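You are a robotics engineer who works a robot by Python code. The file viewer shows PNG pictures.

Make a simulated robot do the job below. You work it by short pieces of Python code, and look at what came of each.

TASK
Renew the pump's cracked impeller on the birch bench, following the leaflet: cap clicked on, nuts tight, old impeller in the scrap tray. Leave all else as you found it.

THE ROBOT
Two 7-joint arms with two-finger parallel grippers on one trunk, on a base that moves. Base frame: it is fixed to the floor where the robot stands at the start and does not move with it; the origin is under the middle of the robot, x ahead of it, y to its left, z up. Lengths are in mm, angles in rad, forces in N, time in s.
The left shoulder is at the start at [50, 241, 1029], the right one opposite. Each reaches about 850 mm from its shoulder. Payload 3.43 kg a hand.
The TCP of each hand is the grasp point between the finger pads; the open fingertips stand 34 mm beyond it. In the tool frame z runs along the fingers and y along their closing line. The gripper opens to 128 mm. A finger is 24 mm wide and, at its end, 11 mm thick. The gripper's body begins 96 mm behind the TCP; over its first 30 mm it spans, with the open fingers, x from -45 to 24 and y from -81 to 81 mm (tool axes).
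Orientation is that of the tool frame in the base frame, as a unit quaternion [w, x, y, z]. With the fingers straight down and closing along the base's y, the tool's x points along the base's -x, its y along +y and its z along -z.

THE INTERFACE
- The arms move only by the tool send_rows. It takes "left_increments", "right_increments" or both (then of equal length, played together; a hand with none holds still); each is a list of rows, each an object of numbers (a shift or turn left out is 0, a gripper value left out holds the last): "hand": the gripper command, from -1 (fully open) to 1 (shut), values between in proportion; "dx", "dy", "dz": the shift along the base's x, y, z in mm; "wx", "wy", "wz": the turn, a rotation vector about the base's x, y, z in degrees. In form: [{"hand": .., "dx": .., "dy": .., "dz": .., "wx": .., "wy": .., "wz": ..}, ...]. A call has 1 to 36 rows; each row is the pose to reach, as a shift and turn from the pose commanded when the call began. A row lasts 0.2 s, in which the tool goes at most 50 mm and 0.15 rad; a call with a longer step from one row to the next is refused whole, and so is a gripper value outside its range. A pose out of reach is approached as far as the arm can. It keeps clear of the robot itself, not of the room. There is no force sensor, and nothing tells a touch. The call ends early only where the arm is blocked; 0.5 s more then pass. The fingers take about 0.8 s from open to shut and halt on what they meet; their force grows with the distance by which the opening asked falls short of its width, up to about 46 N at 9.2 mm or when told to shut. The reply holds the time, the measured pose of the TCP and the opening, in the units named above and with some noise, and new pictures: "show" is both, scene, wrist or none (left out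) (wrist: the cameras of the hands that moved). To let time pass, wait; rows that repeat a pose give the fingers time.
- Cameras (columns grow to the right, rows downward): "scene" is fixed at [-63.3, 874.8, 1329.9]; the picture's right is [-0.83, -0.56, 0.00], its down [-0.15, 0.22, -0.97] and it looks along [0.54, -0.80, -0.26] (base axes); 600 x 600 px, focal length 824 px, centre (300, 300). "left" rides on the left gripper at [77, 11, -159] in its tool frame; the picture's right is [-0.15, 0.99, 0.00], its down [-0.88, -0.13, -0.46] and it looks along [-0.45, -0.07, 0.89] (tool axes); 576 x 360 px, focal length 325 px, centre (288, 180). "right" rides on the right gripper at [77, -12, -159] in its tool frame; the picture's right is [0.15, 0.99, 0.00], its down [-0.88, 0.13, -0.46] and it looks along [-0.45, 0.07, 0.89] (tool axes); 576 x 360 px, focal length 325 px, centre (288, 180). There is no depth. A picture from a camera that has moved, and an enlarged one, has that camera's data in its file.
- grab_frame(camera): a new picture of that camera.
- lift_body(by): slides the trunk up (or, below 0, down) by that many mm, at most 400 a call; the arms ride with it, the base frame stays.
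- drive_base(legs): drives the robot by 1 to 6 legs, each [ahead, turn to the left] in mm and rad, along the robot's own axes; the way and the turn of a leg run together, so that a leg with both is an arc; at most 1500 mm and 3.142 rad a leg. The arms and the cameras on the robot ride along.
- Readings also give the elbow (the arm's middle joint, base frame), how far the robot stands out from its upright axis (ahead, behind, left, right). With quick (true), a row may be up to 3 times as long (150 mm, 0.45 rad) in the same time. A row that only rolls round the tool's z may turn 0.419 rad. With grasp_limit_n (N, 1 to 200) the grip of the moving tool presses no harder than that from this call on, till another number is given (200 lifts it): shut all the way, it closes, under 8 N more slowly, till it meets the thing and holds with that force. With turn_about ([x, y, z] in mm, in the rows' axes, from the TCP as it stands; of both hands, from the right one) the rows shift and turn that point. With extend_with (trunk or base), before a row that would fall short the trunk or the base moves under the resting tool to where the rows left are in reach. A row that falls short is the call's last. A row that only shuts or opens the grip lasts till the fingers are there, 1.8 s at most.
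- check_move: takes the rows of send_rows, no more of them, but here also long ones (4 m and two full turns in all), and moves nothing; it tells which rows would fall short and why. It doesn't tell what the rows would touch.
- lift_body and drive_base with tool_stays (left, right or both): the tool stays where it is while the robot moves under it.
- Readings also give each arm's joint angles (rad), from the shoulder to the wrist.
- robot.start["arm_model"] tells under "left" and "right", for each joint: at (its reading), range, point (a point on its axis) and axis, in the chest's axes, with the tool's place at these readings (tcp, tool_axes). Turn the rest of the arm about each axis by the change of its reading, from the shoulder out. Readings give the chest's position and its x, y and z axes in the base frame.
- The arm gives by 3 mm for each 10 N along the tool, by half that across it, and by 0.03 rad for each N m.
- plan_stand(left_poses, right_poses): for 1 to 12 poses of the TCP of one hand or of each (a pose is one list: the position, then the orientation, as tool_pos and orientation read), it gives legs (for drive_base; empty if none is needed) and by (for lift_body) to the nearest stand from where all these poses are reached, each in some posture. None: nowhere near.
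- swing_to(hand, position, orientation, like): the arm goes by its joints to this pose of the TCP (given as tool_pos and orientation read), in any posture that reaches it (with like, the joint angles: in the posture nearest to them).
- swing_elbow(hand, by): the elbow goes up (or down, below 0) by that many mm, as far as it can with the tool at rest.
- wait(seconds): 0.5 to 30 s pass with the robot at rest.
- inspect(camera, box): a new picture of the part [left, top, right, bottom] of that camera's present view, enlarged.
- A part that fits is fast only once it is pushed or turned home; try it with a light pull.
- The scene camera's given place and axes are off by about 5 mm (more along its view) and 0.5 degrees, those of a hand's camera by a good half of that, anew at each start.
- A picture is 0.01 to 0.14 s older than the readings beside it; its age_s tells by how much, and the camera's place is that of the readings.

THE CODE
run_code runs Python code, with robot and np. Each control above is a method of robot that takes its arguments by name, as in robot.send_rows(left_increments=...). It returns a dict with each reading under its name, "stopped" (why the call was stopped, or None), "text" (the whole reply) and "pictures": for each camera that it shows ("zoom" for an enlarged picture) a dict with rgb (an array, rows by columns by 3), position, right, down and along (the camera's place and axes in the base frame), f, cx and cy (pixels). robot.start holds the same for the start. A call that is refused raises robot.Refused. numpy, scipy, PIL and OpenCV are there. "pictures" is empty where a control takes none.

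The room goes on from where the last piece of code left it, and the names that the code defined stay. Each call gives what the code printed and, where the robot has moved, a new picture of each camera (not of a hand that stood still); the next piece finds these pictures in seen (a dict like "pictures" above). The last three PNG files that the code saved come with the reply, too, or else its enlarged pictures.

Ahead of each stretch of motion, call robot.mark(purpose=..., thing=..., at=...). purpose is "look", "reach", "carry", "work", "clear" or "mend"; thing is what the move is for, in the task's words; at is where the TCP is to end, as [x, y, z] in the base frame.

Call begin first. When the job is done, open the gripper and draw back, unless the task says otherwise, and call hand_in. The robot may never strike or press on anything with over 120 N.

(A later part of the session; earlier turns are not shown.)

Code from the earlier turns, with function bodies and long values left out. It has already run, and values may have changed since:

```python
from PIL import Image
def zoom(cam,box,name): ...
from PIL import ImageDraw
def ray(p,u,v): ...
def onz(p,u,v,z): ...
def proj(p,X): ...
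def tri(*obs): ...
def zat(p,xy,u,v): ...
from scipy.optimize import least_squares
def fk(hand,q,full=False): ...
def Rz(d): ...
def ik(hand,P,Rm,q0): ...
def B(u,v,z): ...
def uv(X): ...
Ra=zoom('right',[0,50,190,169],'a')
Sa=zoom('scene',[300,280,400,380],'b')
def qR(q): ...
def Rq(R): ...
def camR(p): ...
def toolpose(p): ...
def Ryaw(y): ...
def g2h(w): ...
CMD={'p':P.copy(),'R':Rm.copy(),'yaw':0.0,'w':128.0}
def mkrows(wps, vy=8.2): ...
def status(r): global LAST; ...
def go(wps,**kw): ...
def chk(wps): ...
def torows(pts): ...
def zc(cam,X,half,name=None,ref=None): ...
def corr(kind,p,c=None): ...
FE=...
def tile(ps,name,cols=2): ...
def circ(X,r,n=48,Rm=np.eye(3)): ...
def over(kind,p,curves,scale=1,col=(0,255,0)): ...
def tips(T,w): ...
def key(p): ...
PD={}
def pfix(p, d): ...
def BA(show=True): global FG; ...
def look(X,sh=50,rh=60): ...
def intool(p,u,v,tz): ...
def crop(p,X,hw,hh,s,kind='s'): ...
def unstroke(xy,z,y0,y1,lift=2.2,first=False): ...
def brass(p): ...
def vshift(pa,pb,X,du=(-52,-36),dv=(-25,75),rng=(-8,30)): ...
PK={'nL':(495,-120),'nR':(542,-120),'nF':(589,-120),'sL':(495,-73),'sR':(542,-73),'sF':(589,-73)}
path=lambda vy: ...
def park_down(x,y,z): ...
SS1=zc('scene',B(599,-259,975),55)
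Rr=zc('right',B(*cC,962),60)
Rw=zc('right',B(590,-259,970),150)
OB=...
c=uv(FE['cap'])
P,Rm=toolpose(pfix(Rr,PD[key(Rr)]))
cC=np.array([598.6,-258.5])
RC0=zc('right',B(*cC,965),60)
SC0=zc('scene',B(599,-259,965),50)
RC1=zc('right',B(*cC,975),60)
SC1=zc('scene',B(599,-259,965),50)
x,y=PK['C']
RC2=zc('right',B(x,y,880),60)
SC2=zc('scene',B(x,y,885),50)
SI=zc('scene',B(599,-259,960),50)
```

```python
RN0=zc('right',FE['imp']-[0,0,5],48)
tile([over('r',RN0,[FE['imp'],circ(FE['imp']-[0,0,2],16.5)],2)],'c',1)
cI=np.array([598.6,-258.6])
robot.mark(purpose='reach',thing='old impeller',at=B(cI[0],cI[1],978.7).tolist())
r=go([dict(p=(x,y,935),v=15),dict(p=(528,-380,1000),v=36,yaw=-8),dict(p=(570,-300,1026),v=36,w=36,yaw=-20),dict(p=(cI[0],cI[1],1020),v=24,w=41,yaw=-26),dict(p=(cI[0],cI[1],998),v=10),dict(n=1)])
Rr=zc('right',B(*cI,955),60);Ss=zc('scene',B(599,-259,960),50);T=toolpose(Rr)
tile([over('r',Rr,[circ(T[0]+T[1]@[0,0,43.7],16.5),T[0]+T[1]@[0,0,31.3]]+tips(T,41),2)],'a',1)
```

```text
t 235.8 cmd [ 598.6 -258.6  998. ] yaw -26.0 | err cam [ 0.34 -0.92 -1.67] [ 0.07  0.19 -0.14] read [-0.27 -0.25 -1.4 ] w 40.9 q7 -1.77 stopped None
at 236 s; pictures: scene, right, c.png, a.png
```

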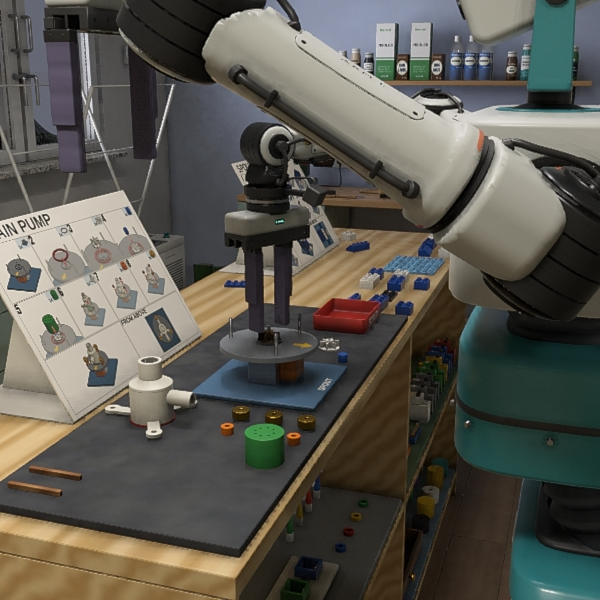

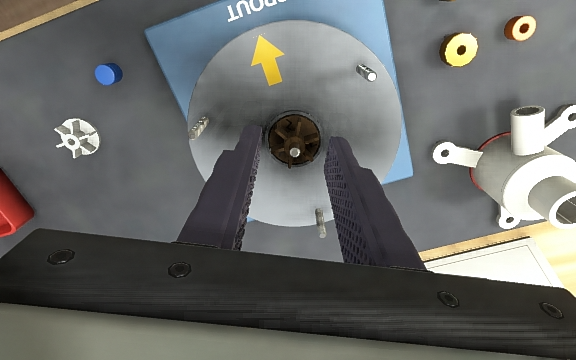

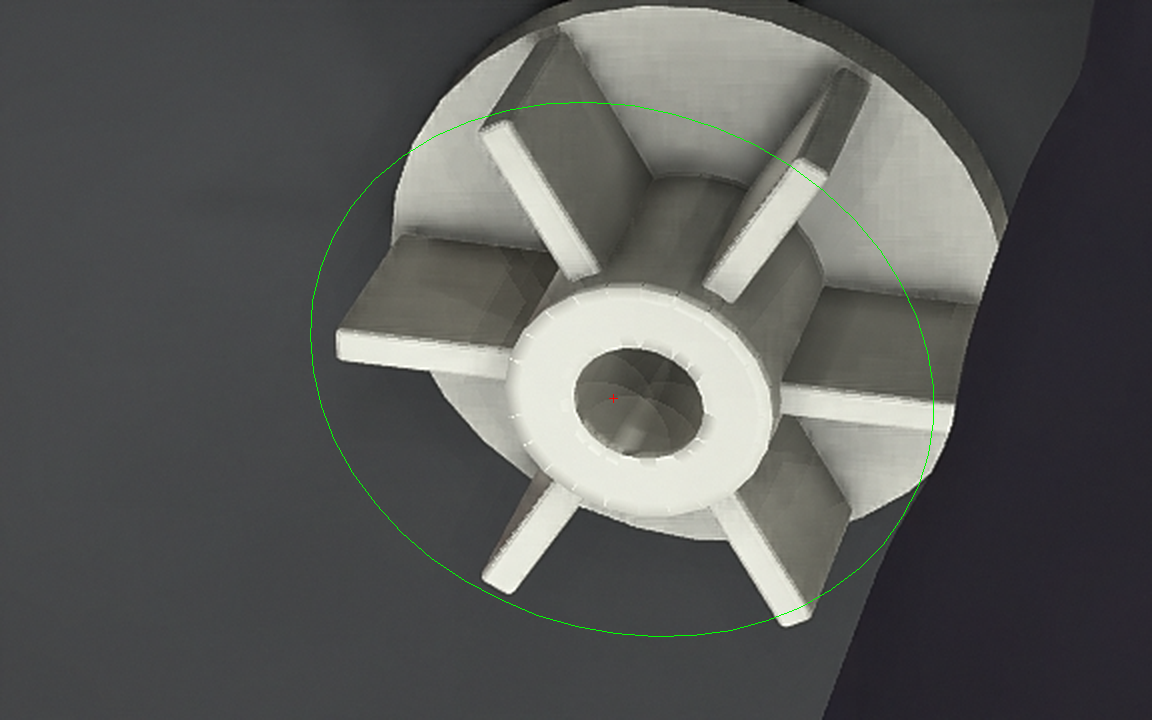

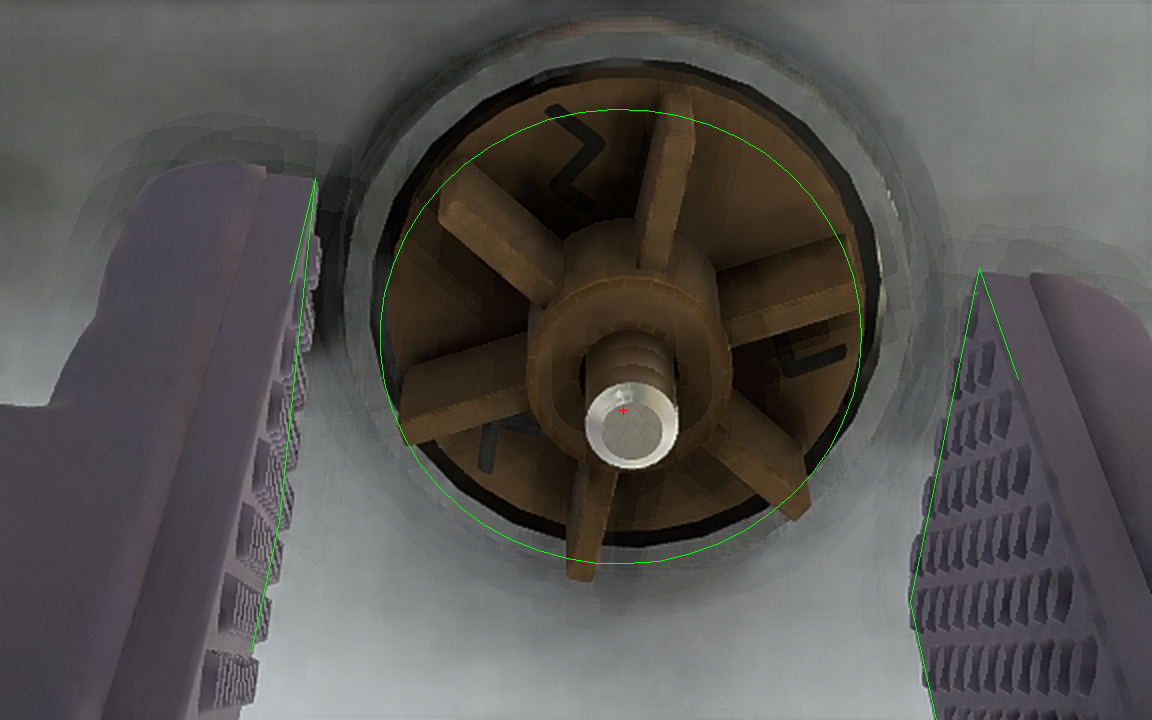

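```python
FE['shaft']=B(598.5,-258.8,966.7)
OB+=[('r',Rr,'shaft',316,215,1.2),('s',SI,'shaft',(500+433)/3,(650+152)/3,.8),('r',RN0,'imp',320,201.5,1.5)]
t=intool(Rr,316,215,30);off=uv(Ryaw(-26)@[t[0],t[1],0]);print(t,off)
cI=cI+0.7*off[:2]
r=go([dict(p=(cI[0],cI[1],985),v=7,yaw=-29),dict(p=(cI[0],cI[1],979.5),v=3),dict(n=1)])
Ss=zc('scene',B(599,-259,960),50)
r=go([dict(w=0)],grasp_limit_n=25)
RI0=zc('right',B(*cI,955),60);SI0=zc('scene',B(599,-259,960),50)
robot.mark(purpose='carry',thing='old impeller',at=B(569,-605,915).tolist())
r=go([dict(p=(cI[0],cI[1],986),v=2.5),dict(p=(cI[0],cI[1],1016),v=6)])
RI1=zc('right',B(*cI,990),60);SI1=zc('scene',B(599,-259,960),50)
tile([SI0,SI1,RI0,RI1],'b')
```

```text
[-0.72  0.7  30.  ] [0.95 0.32 0.  ]
t 236.9 cmd [ 599.27 -258.38  979.5 ] yaw -29.0 | err cam [-0.73  1.34  0.4 ] [0.05 0.29 0.15] read [-1.43 -0.74  0.4 ] w 40.9 q7 -1.717 stopped None
t 238.3 cmd [ 599.27 -258.38  979.5 ] yaw -29.0 | err cam [-0.97  1.29  0.09] [0.05 0.3  0.16] read [-1.55 -0.81  0.1 ] w 28.4 q7 -1.717 stopped None
t 240.2 cmd [ 599.27 -258.38 1016.  ] yaw -29.0 | err cam [-0.2   0.12  0.76] [0.15 0.21 0.12] read [-0.67 -0.65  0.5 ] w 28.4 q7 -1.726 stopped None
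at 240 s; pictures: scene, right, b.png
```

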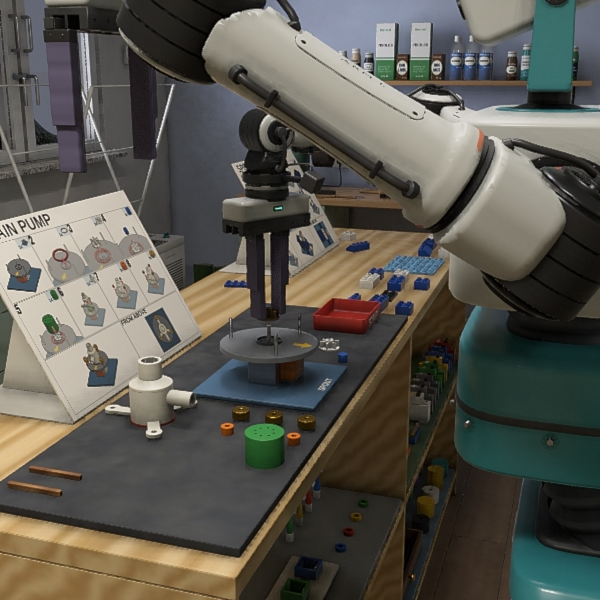

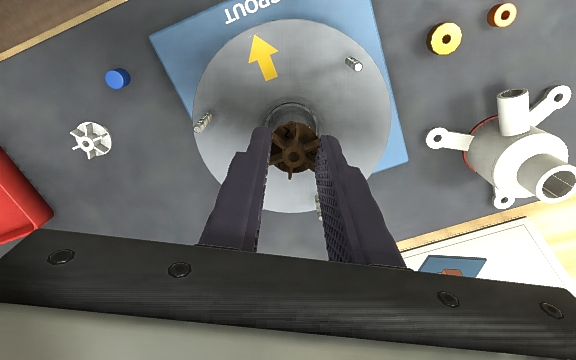

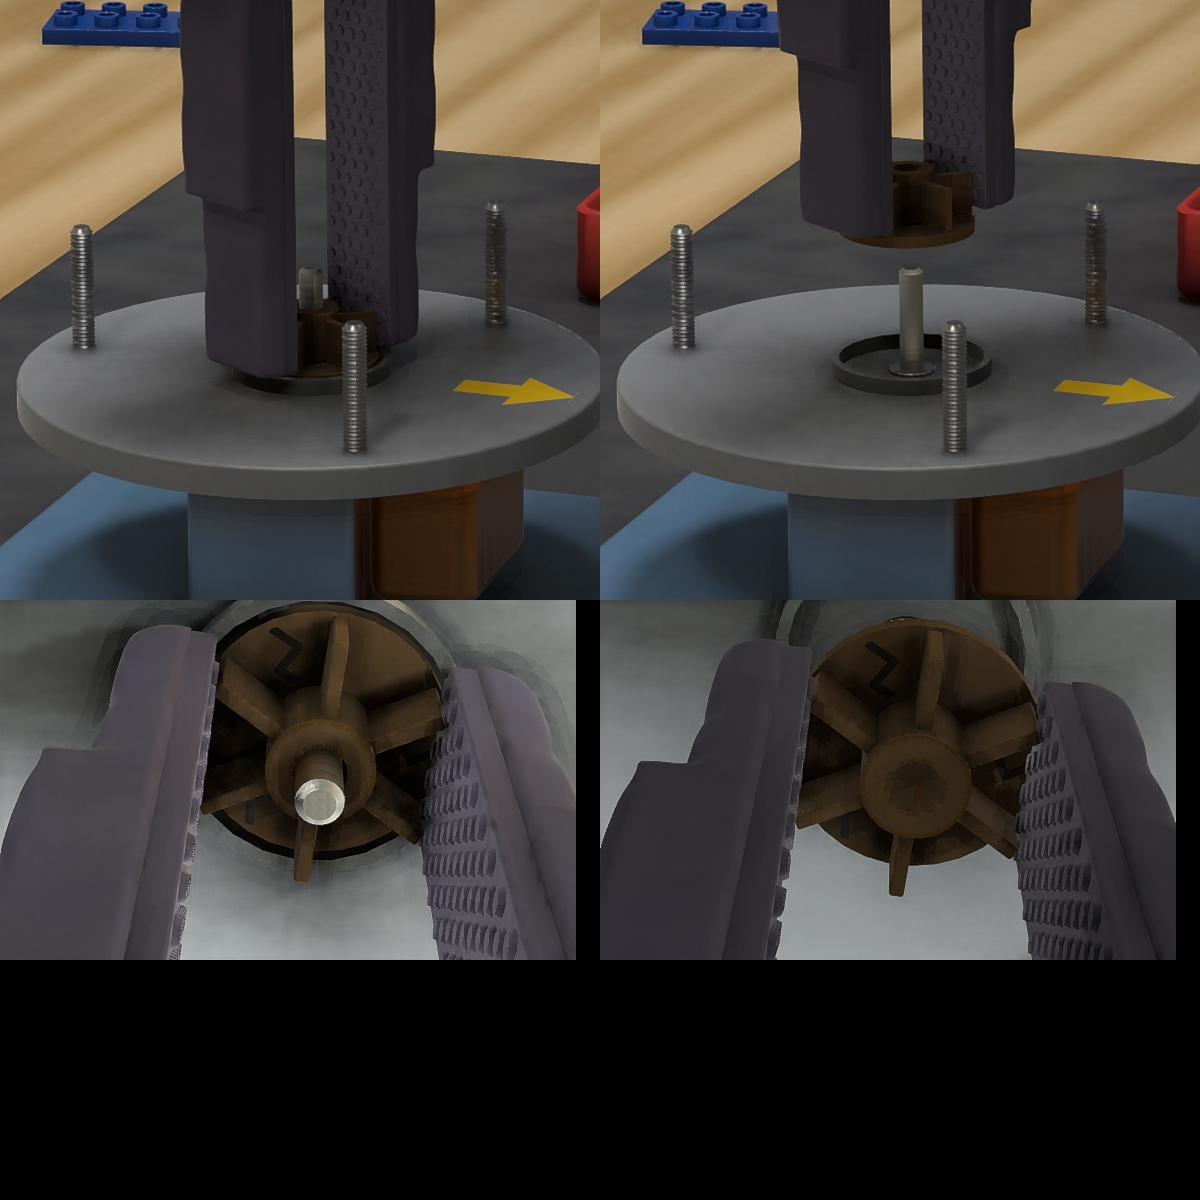

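```python
BA(False) if False else None
q=corr('r',RN0);a=uv(onz(q,338/2,343/2,885));b=uv(onz(q,952/2,417/2,885));c=uv(onz(q,495/2,126/2,885));d=uv(onz(q,797/2,622/2,885));e=uv(onz(q,812/2,166/2,885));f=uv(onz(q,496/2,586/2,885))
angs=[np.degrees(np.arctan2(*(m-n)[[1,0]])) for m,n in((b,a),(d,c),(e,f))];print(angs,(a+b+c+d+e+f)/6)
r=go([dict(p=(595,-285,1026),v=28),dict(p=(575,-480,1010),v=42),dict(p=(569,-580,975),v=40),dict(p=(569,-595,945),v=20),dict(p=(569,-595,922),v=10),dict(p=(569,-595,913.3),v=3),dict(n=1)])
Rr=zc('right',B(569,-595,880),120);Ss=zc('scene',B(569,-595,890),50)
tile([Rr,Ss],'b')
```

```text
[np.float64(90.06303549190145), np.float64(29.724828758308625), np.float64(150.16645507799473)] [ 558.69 -448.66  885.  ]
t 244.1 cmd [ 569.  -595.   913.3] yaw -29.0 | err cam [-1.32 -0.75  1.05] [-0.19 -0.04  0.21] read [-1.1   0.74  1.7 ] w 28.4 q7 -2.688 stopped None
at 244 s; pictures: scene, right, b.png
```

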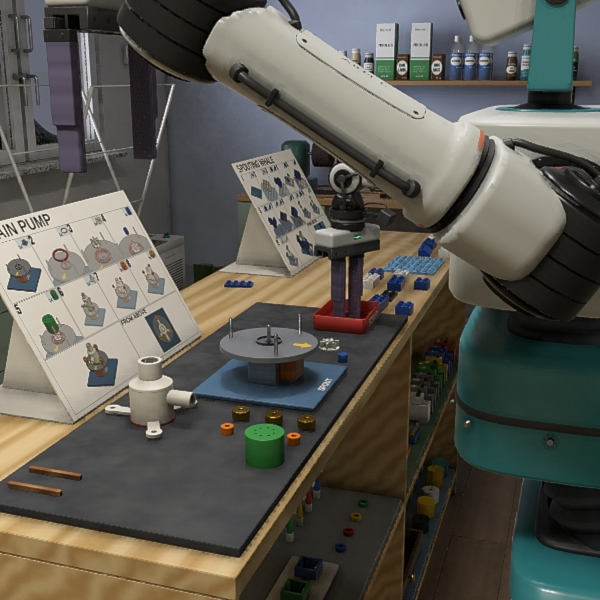

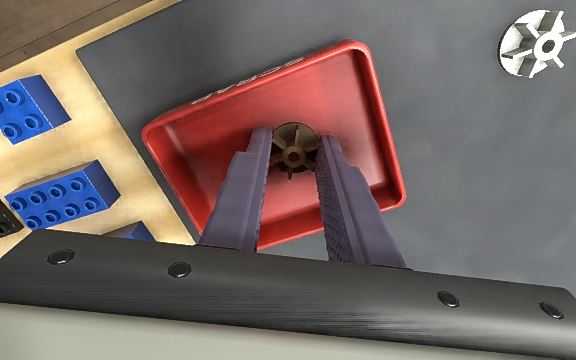

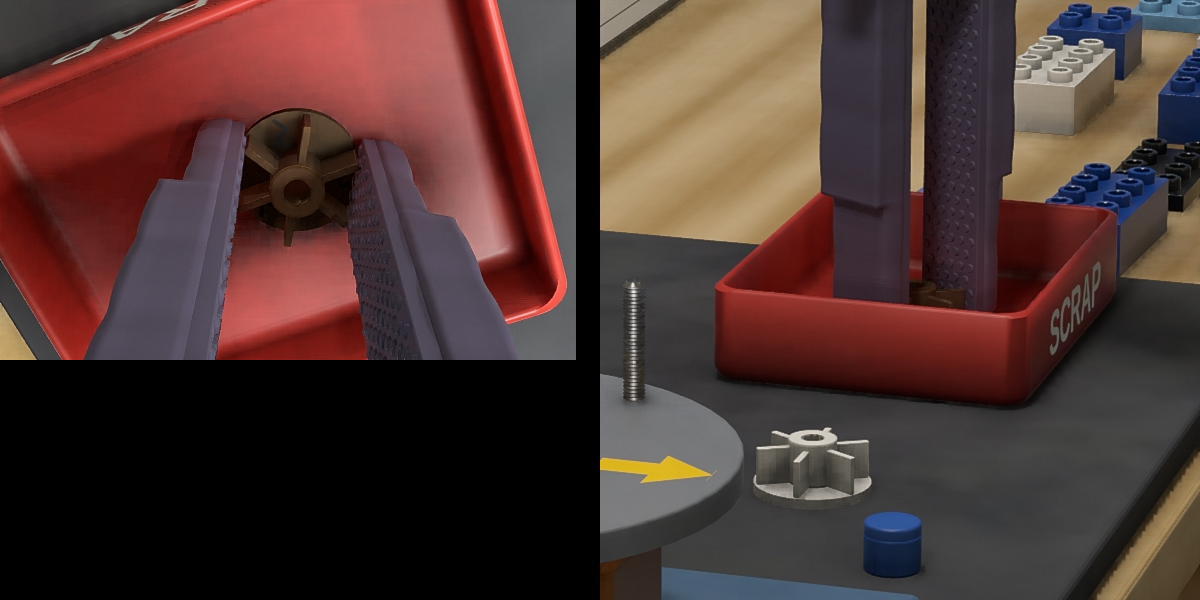

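```python
robot.mark(purpose='clear',thing='old impeller',at=B(569,-595,950).tolist())
r=go([dict(w=41)])
Rt_=zc('right',B(569,-595,880),120)
cN=np.array([558.8,-449.0])
robot.mark(purpose='reach',thing='new impeller',at=B(cN[0],cN[1],910).tolist())
r=go([dict(p=(569,-595,948),v=18),dict(p=(566,-565,965),v=36),dict(p=(560,-475,960),v=36,yaw=-30),dict(p=(cN[0],cN[1],945),v=18),dict(p=(cN[0],cN[1],928),v=9),dict(n=1)])
Rr=zc('right',B(*cN,885),60);Ss=zc('scene',B(*cN,890),50);T=toolpose(Rr)
tile([over('r',Rr,[circ(T[0]+T[1]@[0,0,41.3],7),T[0]+T[1]@[0,0,41.3]]+tips(T,41),2)],'a',1);tile([Rt_,over('s',Ss,tips(T,41))],'b')
```

```text
t 245.4 cmd [ 569.  -595.   913.3] yaw -29.0 | err cam [ 0.04  1.1  -1.1 ] [-0.17  0.06  0.2 ] read [-0.1  -0.48  0.8 ] w 40.6 q7 -2.691 stopped None
t 248.0 cmd [ 558.8 -449.   928. ] yaw -30.0 | err cam [-0.5   0.81  2.3 ] [-0.16 -0.17  0.31] read [-0.32 -0.34  1.9 ] w 40.6 q7 -2.176 stopped None
at 248 s; pictures: scene, right, a.png, b.png
```

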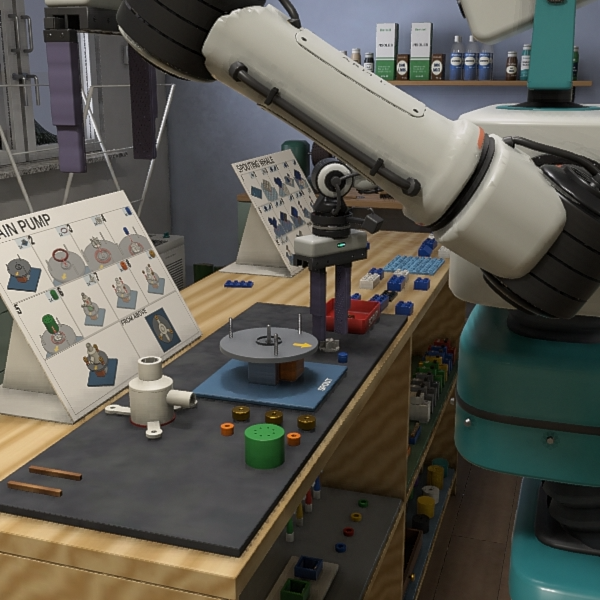

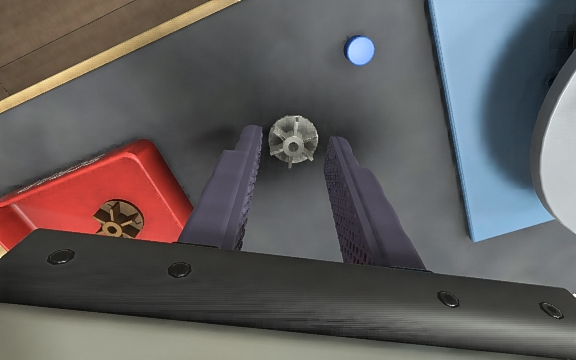

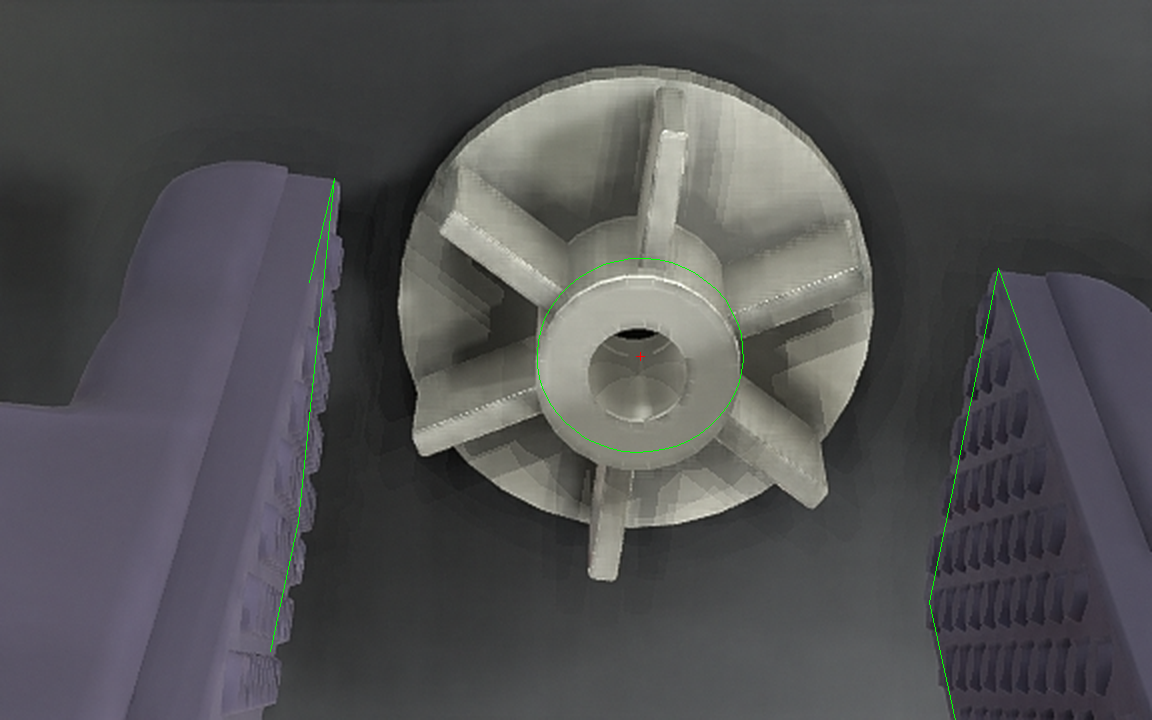

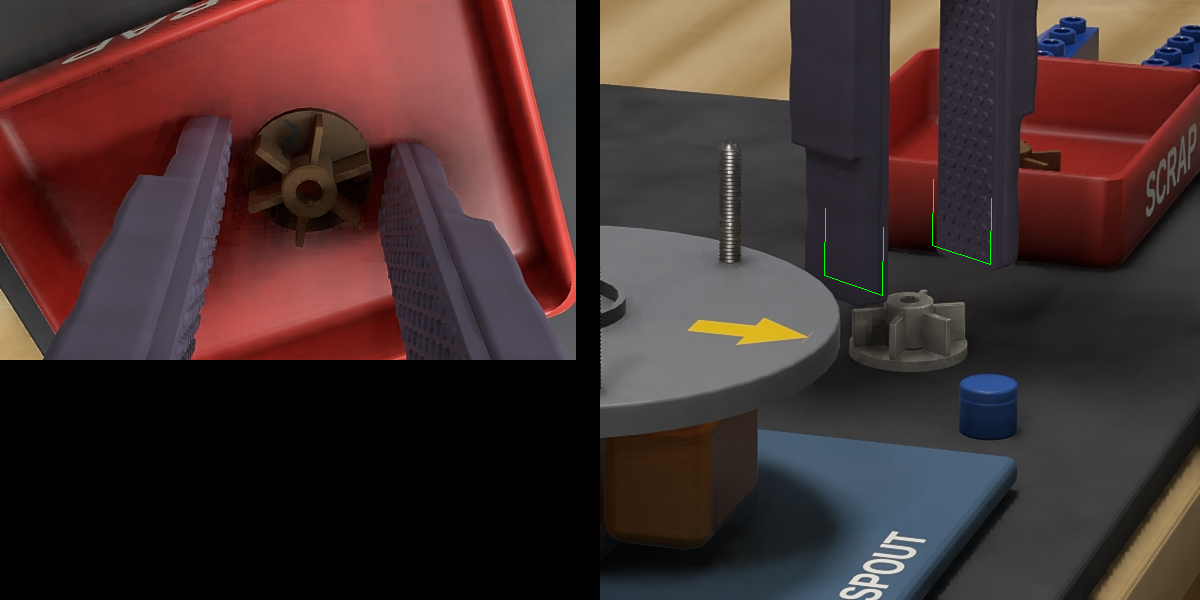

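```python
t=intool(Rr,319.5,186.5,42);off=uv(Ryaw(-30)@[t[0],t[1],0]);print(t,off)
cN=cN+0.8*off[:2]
r=go([dict(p=(cN[0],cN[1],916),v=6),dict(p=(cN[0],cN[1],910),v=3),dict(n=1),dict(w=0)],grasp_limit_n=25)
RN1=zc('right',B(*cN,885),60);SN1=zc('scene',B(*cN,890),50)
robot.mark(purpose='carry',thing='new impeller',at=B(598.8,-258.6,979.5).tolist())
cI=np.array([598.9,-258.7])
r=go([dict(p=(cN[0],cN[1],935),v=13),dict(p=(563,-430,1000),v=34),dict(p=(580,-350,1032),v=40),dict(p=(596,-275,1030),v=32),dict(p=(cI[0],cI[1],1022),v=12),dict(p=(cI[0],cI[1],1010),v=5),dict(n=2)])
RN2=zc('right',B(*cI,985),60);RN2w=zc('right',B(590,-259,970),150);SN2=zc('scene',B(599,-259,960),50)
tile([SN1,SN2,RN1,RN2],'b');tile([RN2w],'a',1)
```

```text
[-1.45  0.15 42.  ] [ 1.33 -0.59  0.  ]
t 250.4 cmd [ 559.86 -449.47  910.  ] yaw -30.0 | err cam [0.27 0.55 0.22] [-0.1  -0.13  0.35] read [ 0.3  -0.15 -1.9 ] w 30.5 q7 -2.176 stopped None
t 254.0 cmd [ 598.9 -258.7 1010. ] yaw -30.0 | err cam [-0.81 -0.91  0.58] [-0.14 -0.09  0.35] read [-1.34 -0.66 -0.9 ] w 30.5 q7 -1.707 stopped None
at 254 s; pictures: scene, right, b.png, a.png
```

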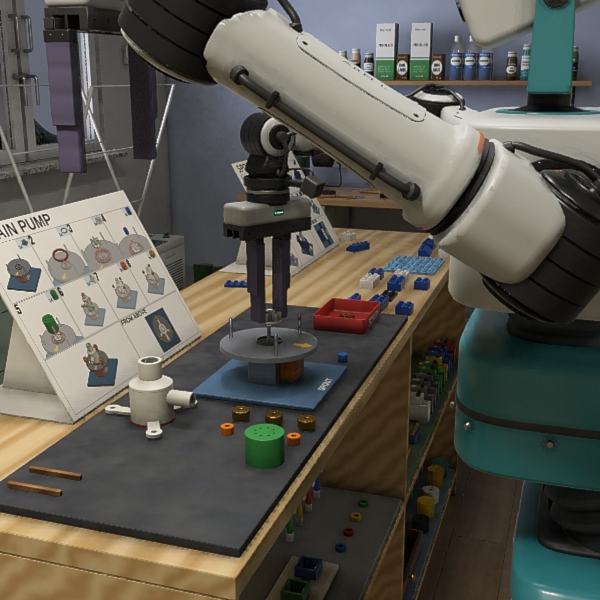

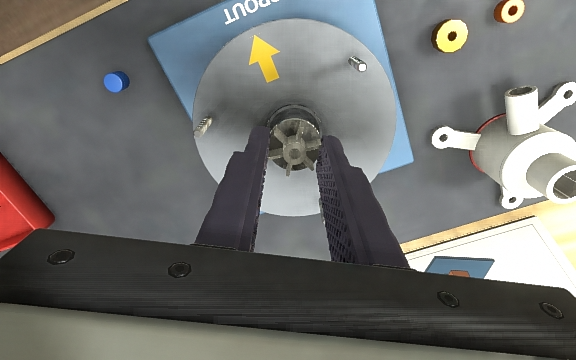

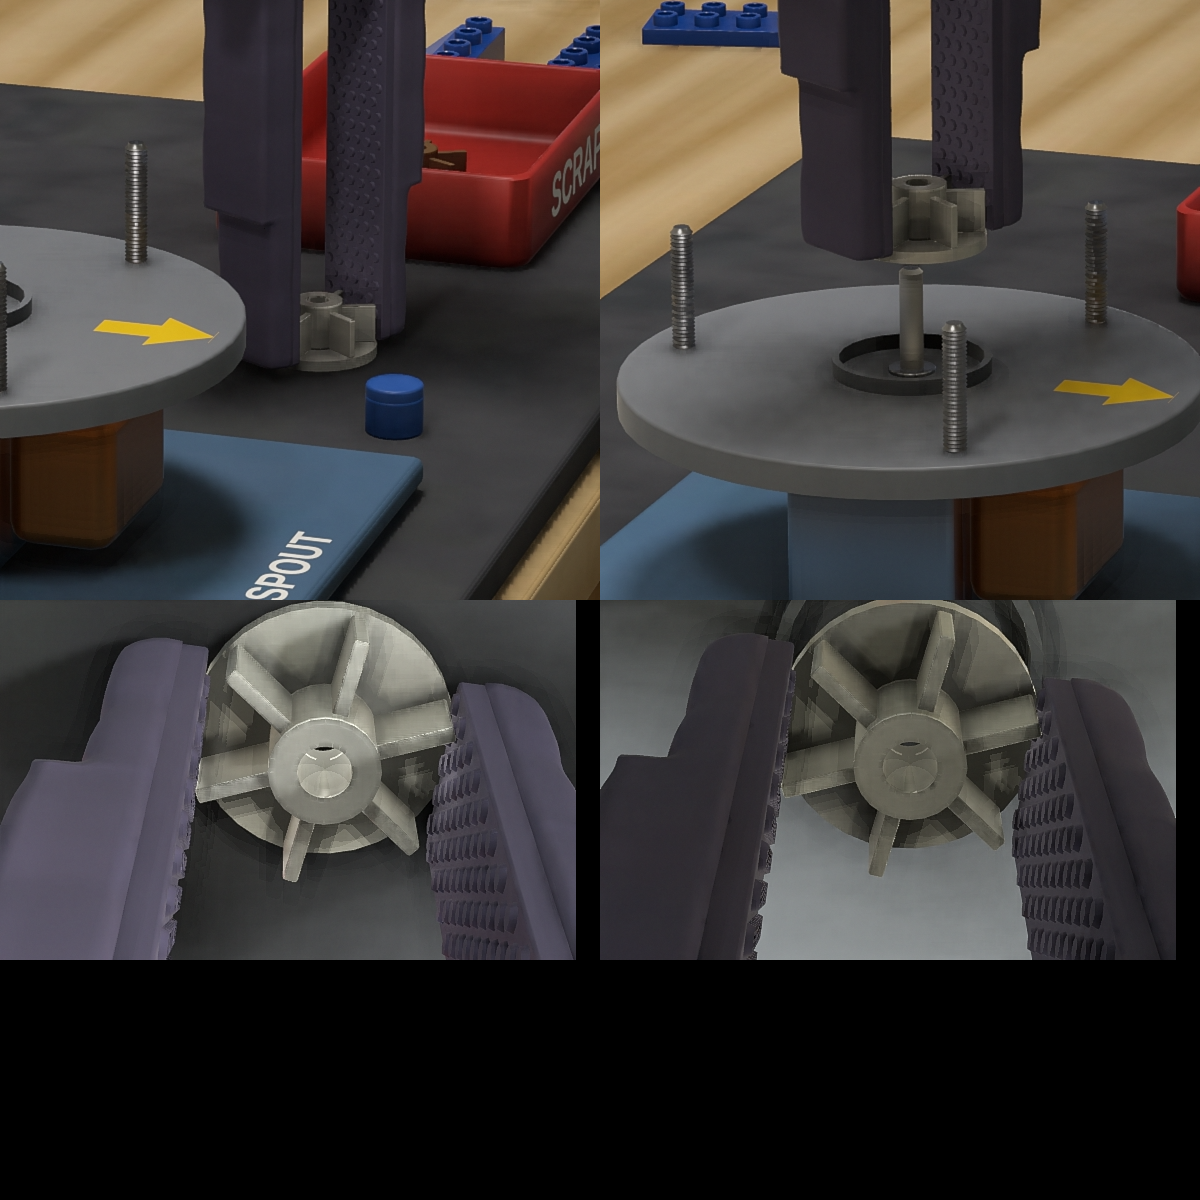

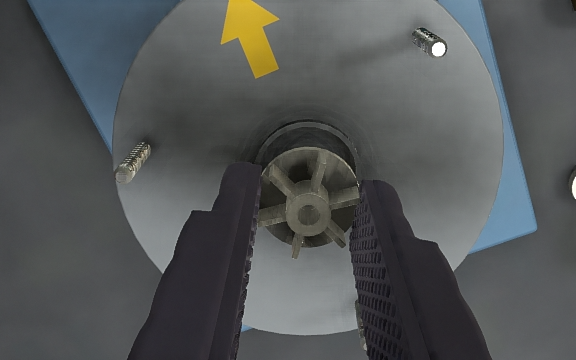

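```python
FE['shaft']=B(598.5,-258.8,966.7)
BA(False)
def patch(kind,p,X,h=40,s=5,curves=()):
    q=corr(kind,p);u,v=np.round(proj(q,X)).astype(int)
    im=Image.fromarray(p['rgb']).crop((u-h,v-h,u+h,v+h)).resize((2*h*s,2*h*s),Image.LANCZOS);d=ImageDraw.Draw(im)
    for c in list(curves)+[X]:
        px=(proj(q,np.atleast_2d(c))-[u-h,v-h])*s
        if len(px)==1:
            x,y=px[0];d.line([(x-8,y),(x+8,y)],fill=(255,0,0));d.line([(x,y-8),(x,y+8)],fill=(255,0,0))
        else: d.line([tuple(a) for a in px],fill=(0,255,0))
    return np.array(im),(lambda x,y:(u-h+(x%(2*h*s))/s,v-h+(y%(2*h*s))/s))
ZL=zc('right',FE['tL'],48);ZR=zc('right',FE['tR'],48);T=toolpose(ZL);hub=T[0]+T[1]@[0,0,23]
pp=[patch('r',ZL,FE['tL'],curves=[circ(FE['tL'],2)]),patch('r',ZR,FE['tR'],curves=[circ(FE['tR'],2)]),patch('r',RN2,hub,h=66,s=3,curves=[circ(hub,7)]),
    patch('s',SN2,hub,curves=[circ(hub,7)]),patch('s',SN2,FE['shaft'],curves=[circ(FE['shaft'],2)])]
tile([a for a,b in pp],'a',3)
```

```text
s [-0.1  -0.08 -0.08] [-0.71  0.16  7.08]
r [ 0.43 -0.36  0.35] [-2.53  2.33  2.07]
l [0.05 0.35 0.07] [-0.15  0.84  4.6 ]
finger [ 0.99 -0.25 -0.1 ] cost 27.370455243991003
nL [ 567.92 -205.29  973.05] [0.27 0.32 0.85]
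nF [ 661.21 -258.84  973.1 ] [0.34 0.36 0.89]
nR [ 567.96 -312.79  973.09] [0.34 0.38 0.9 ]
neck [ 599.19 -259.02 1024.04] [0.3  0.34 0.84]
pA [ 499.47 -169.3   879.61] [0.62 0.64 1.31]
pB [ 499.78 -348.28  880.68] [0.72 1.2  1.75]
pC [ 687.74 -169.07  880.33] [1.09 0.94 1.62]
imp [ 558.59 -449.19  887.47] [0.65 0.57 1.26]
knL [ 494.53 -121.    885.44] [0.65 0.91 1.25]
knR [ 540.35 -119.54  886.46] [0.67 0.86 1.23]
knF [ 588.72 -120.07  886.12] [0.7  0.82 1.22]
tL [ 567.77 -204.75  970.79] [0.3  0.37 0.84]
tR [ 567.74 -312.53  971.22] [0.37 0.4  0.94]
tF [ 660.48 -258.71  971.03] [0.47 0.4  0.9 ]
cap [ 598.55 -258.74  970.44] [0.36 0.37 0.88]
shaft [ 598.87 -259.4   966.28] [0.56 0.65 0.92]
[ 176.89 -261.07 1274.6 ] [-0.03  0.05 -0.01] [-0.24 -0.21 -0.24]
[ 435.58    9.09 1252.9 ] [ 0.05  0.02 -0.01] [-0.05 -0.1  -0.21]
[ 383.35 -223.84 1456.5 ] [ 0.    0.04 -0.06] [-0.32 -0.3  -0.13]
[ 482.19  -42.77 1069.5 ] [ 0. -0.  0.] [ 0.13  0.04 -0.01]
[ 557.4   107.42 1432.7 ] [ 0.01 -0.03  0.02] [0.18 0.08 0.01]
[ 527.89  -41.93 1068.7 ] [ 0. -0.  0.] [ 0.05  0.02 -0.  ]
[ 441.75 -401.83 1065.  ] [-0.01 -0.   -0.01] [ 0.01 -0.6   0.16]
[ 577.    -41.55 1070.1 ] [-0.    0.01 -0.  ] [-0.51 -0.24  0.06]
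[ 525.26 -236.13 1155.6 ] [-0.    0.01  0.  ] [-0.78 -0.2  -0.28]
[ 520.34 -269.98 1205.4 ] [-0.02  0.01  0.03] [ 0.36 -0.31 -0.21]
[ 520.78 -269.17 1158.9 ] [-0.02 -0.01  0.04] [ 0.19 -0.52 -0.2 ]
[ 521.17 -272.51 1169.6 ] [ 0.03 -0.06 -0.03] [0.43 1.09 1.01]
[ 521.93 -271.69 1149.2 ] [ 0.01  0.   -0.02] [-0.04 -0.09  0.13]
[ 558.49 -283.52 1157.9 ] [ 0.01 -0.    0.  ] [0.4  0.64 0.27]
[ 614.51 -154.88 1316.6 ] [-0.01 -0.   -0.01] [ 0.22 -0.59  0.36]
[ 581.81 -282.72 1182.4 ] [-0.03 -0.01  0.02] [ 0.14  0.93 -0.82]
[ 552.33 -388.8  1174.6 ] [ 0.02 -0.    0.  ] [0.12 0.82 0.3 ]
[ 639.76 -332.42 1174.4 ] [-0.01  0.01  0.  ] [-0.31 -0.43 -0.18]
at 254 s; pictures: a.png
```

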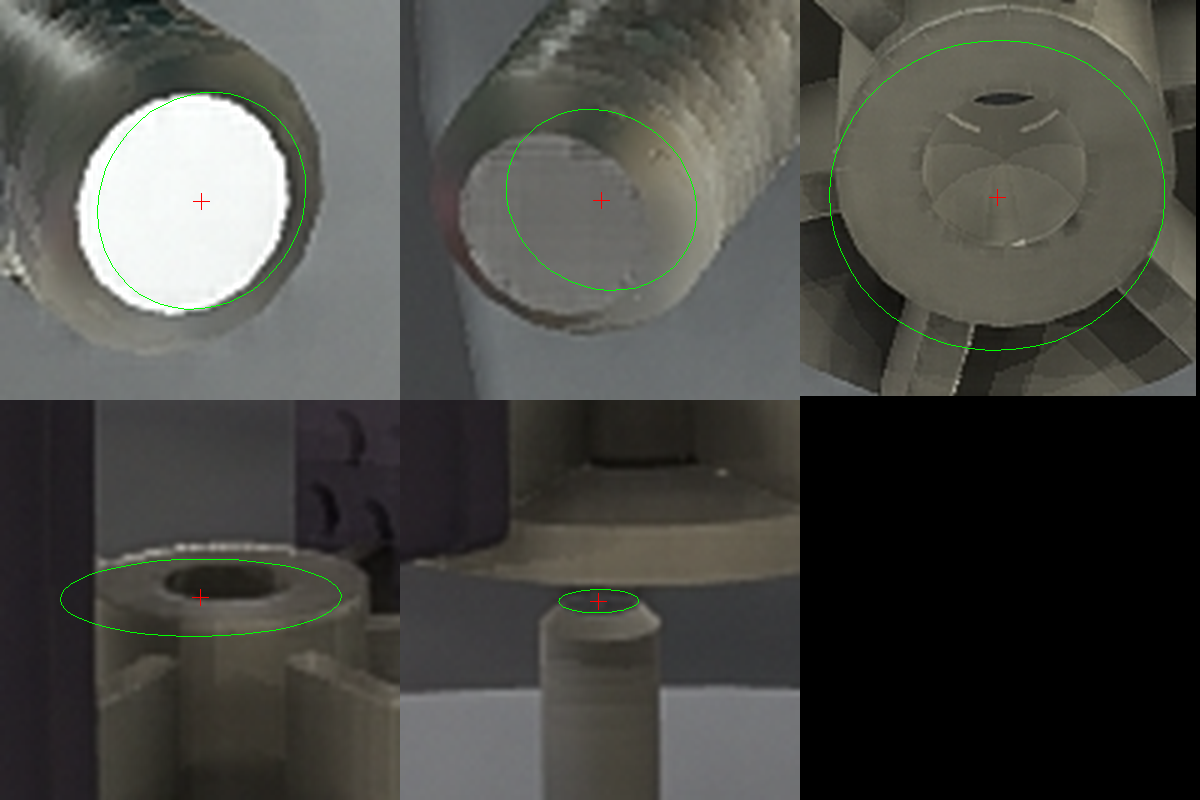

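```python
def solve(robs,sobs,X0,rotsig=0.002):
    # robs: (picture, known point or None for the sought one, u, v); sobs: (picture,u,v) of the sought point
    def f(x):
        res=[]
        for p,K,u,v in robs: res+=list((proj(corr('r',pfix(p,x[:6])),x[6:9] if K is None else K)-[u,v])/1.2)
        for p,u,v in sobs: res+=list((proj(corr('s',p),x[6:9])-[u,v])/0.6)
        return np.r_[res,x[:3]/rotsig,x[3:6]/1.0]
    s=least_squares(f,np.r_[np.zeros(6),X0],x_scale='jac')
    P,Rm=toolpose(pfix(robs[0][0],s.x[:6]))
    print('tool',uv(P),'vs cmd',uv(P-CMD['p']),'point',uv(s.x[6:9]),'in tool',Rm.T@(s.x[6:9]-P),'res',np.round(s.fun[:-6],1))
    return uv(s.x[6:9]),uv(P)
X,P=solve([(ZL,FE['tL'],*pp[0][1](183,203)),(ZR,FE['tR'],*pp[1][1](155,225)),(RN2,None,*pp[2][1](205,165))],[(SN2,*pp[3][1](226,183))],hub)
AX=np.array([598.6,-258.8]);print('need',AX-X[:2])
```

```text
tool [ 598.37 -259.09 1009.24] vs cmd [-0.53 -0.39 -0.76] point [ 596.11 -257.93  988.98] in tool [ 2.59 -0.09 20.25] res [-0.2  0.3  0.2 -0.5  0.1  0.1  0.1  0. ]
need [ 2.49 -0.87]
at 254 s; pictures: none, as the robot has not moved
```

```python
cI=cI+[2.45,-0.87]
r=go([dict(p=(cI[0],cI[1],1006.5),n=2),dict(n=1)])
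def hubcheck(t):
    global pp,ZL,ZR,Zh,Zs,hub
    ZL=zc('right',FE['tL'],48);ZR=zc('right',FE['tR'],48);T=toolpose(ZL);hub=T[0]+T[1]@np.array(t)
    Zh=zc('right',hub,60);Zs=zc('scene',B(599,-259,960),50)
    pp=[patch('r',ZL,FE['tL'],curves=[circ(FE['tL'],2)]),patch('r',ZR,FE['tR'],curves=[circ(FE['tR'],2)]),patch('r',Zh,hub,h=66,s=3,curves=[circ(hub,7)]),
    patch('s',Zs,hub,curves=[circ(hub,7),[B(*AX,940),B(*AX,1000)]]),patch('s',Zs,FE['shaft'],h=100,s=2,curves=[[B(*AX,940),B(*AX,1000)]])]
    tile([a for a,b in pp],'a',3)
hubcheck([2.6,0,20.3])
```

```text
t 254.8 cmd [ 601.35 -259.57 1006.5 ] yaw -30.0 | err cam [-1.47 -0.2   0.13] [-0.23 -0.17  0.23] read [-0.64 -0.06 -0.4 ] w 30.5 q7 -1.712 stopped None
at 255 s; pictures: scene, right, a.png
```

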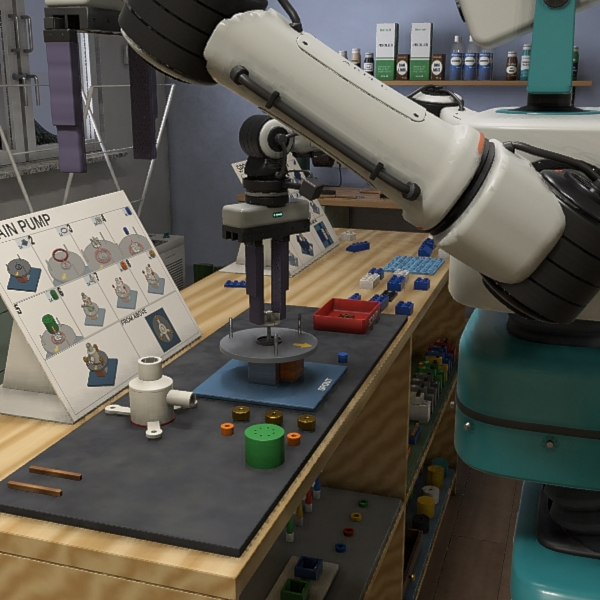

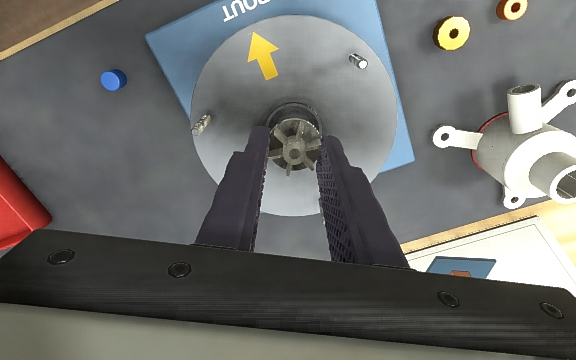

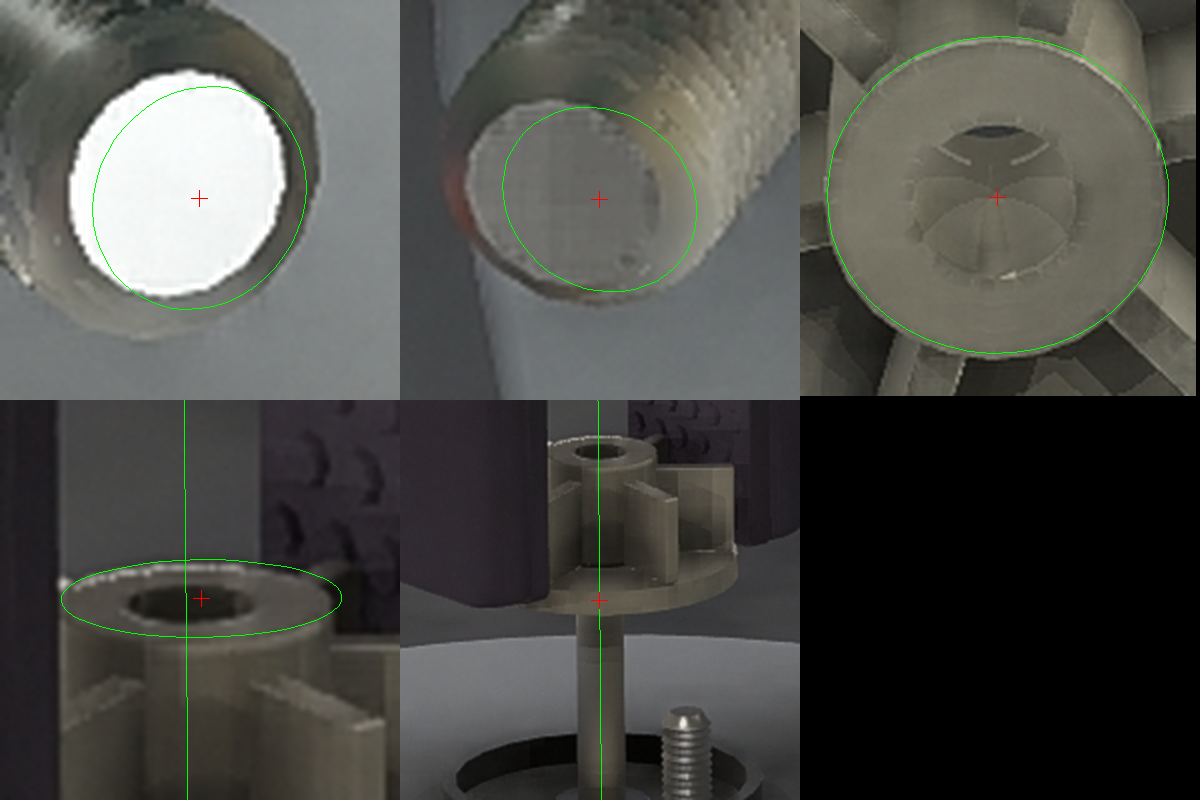

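```python
X,P=solve([(ZL,FE['tL'],*pp[0][1](178,184)),(ZR,FE['tR'],*pp[1][1](163,193)),(Zh,None,*pp[2][1](196,198))],[(Zs,*pp[3][1](191,205))],hub)
need=AX-X[:2];print('need',need)
assert np.linalg.norm(need)<1.2
cI=cI+need*0.8
r=go([dict(p=(cI[0],cI[1],999),v=1.5),dict(p=(cI[0],cI[1],995),v=2)])
Zs=zc('scene',B(599,-259,960),50);Zh=zc('right',B(*AX,970),60)
tile([Zs,Zh],'a')
```

```text
tool [ 600.39 -259.37 1006.1 ] vs cmd [-0.96  0.2  -0.4 ] point [ 598.1  -258.2   986.04] in tool [ 2.66 -0.08 20.05] res [-0.1  0.   0.2 -0.   0.   0.1  0.1  0. ]
need [ 0.5 -0.6]
t 256.7 cmd [ 601.75 -260.05  995.  ] yaw -30.0 | err cam [-0.53  0.13  0.83] [-0.    0.14  0.33] read [-0.7 -0.2  0.8] w 30.5 q7 -1.717 stopped None
at 257 s; pictures: scene, right, a.png
```

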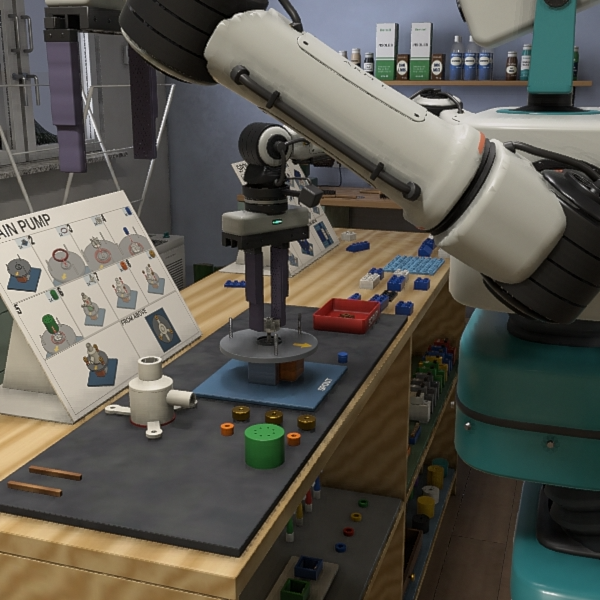

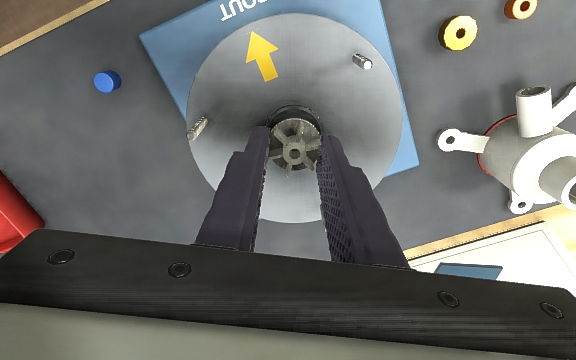

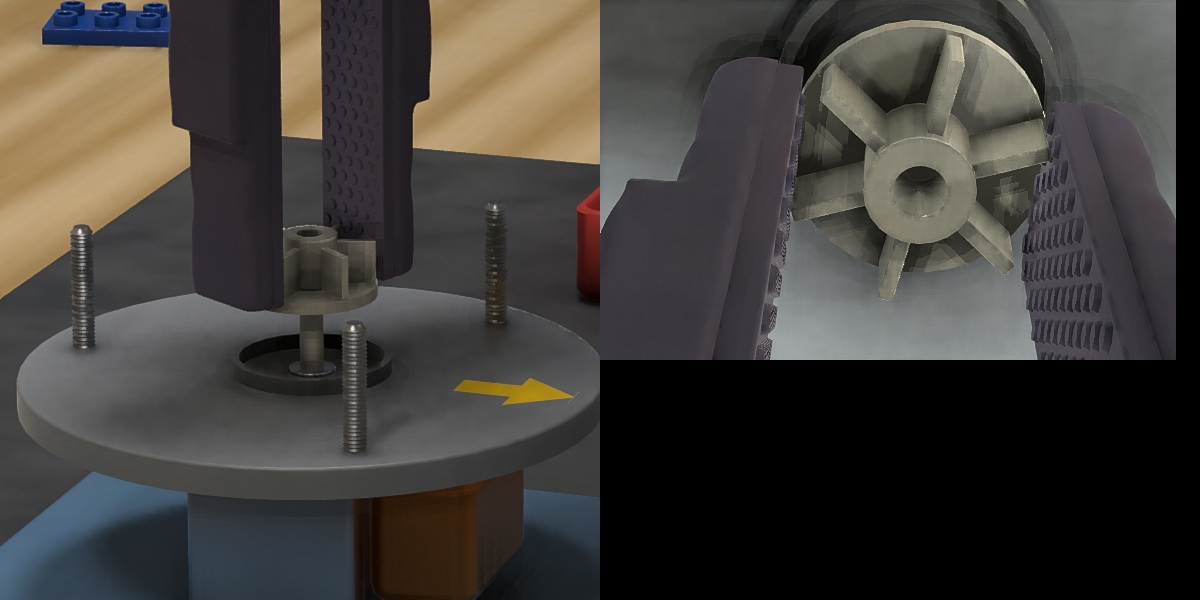

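```python
r=go([dict(p=(cI[0]-0.3,cI[1]+0.2,982),v=4),dict(p=(cI[0]-0.3,cI[1]+0.2,977.6),v=1.5),dict(n=1)])
robot.mark(purpose='clear',thing='new impeller',at=B(cI[0],cI[1],1020).tolist())
r=go([dict(w=40)])
Zh=zc('right',B(*AX,955),60)
x,y=PK['C']
robot.mark(purpose='reach',thing='cap',at=B(x,y,906).tolist())
r=go([dict(p=(cI[0],cI[1],1018),v=14),dict(p=(585,-290,1026),v=32,w=30,yaw=-24),dict(p=(535,-372,1005),v=36,w=25,yaw=-8),dict(p=(x-0.5,y,955),v=30,yaw=0),dict(p=(x-0.5,y,925),v=12),dict(n=1)])
Zs=zc('scene',B(599,-259,960),50)
X=B(x-0.5,y,884);Rr=zc('right',X,60);Ss=zc('scene',X,50);T=toolpose(Rr)
tile([crop(p,B(*AX,955),110,80,3) for p in(SI,Zs)]+[Zh],'b')
tile([over('r',Rr,[circ(T[0]+T[1]@[0,0,41],8),T[0]+T[1]@[0,0,41]]+tips(T,25),2)],'a',1)
```

```text
t 258.4 cmd [ 601.45 -259.85  977.6 ] yaw -30.0 | err cam [-1.2   0.4   0.15] [-0.1  -0.08  0.25] read [-0.09 -1.11  0.  ] w 30.5 q7 -1.709 stopped None
t 259.2 cmd [ 601.45 -259.85  977.6 ] yaw -30.0 | err cam [-2.91  0.45 -0.34] [-0.02 -0.12  0.18] read [-0.85 -0.89 -1.  ] w 40.3 q7 -1.709 stopped None
t 262.2 cmd [ 519.5 -392.   925. ] yaw 0.0 | err cam [-1.92  0.4   0.18] [0.05 0.1  0.15] read [-1.23 -0.56 -0.6 ] w 24.5 q7 -2.475 stopped None
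at 262 s; pictures: scene, right, b.png, a.png
```

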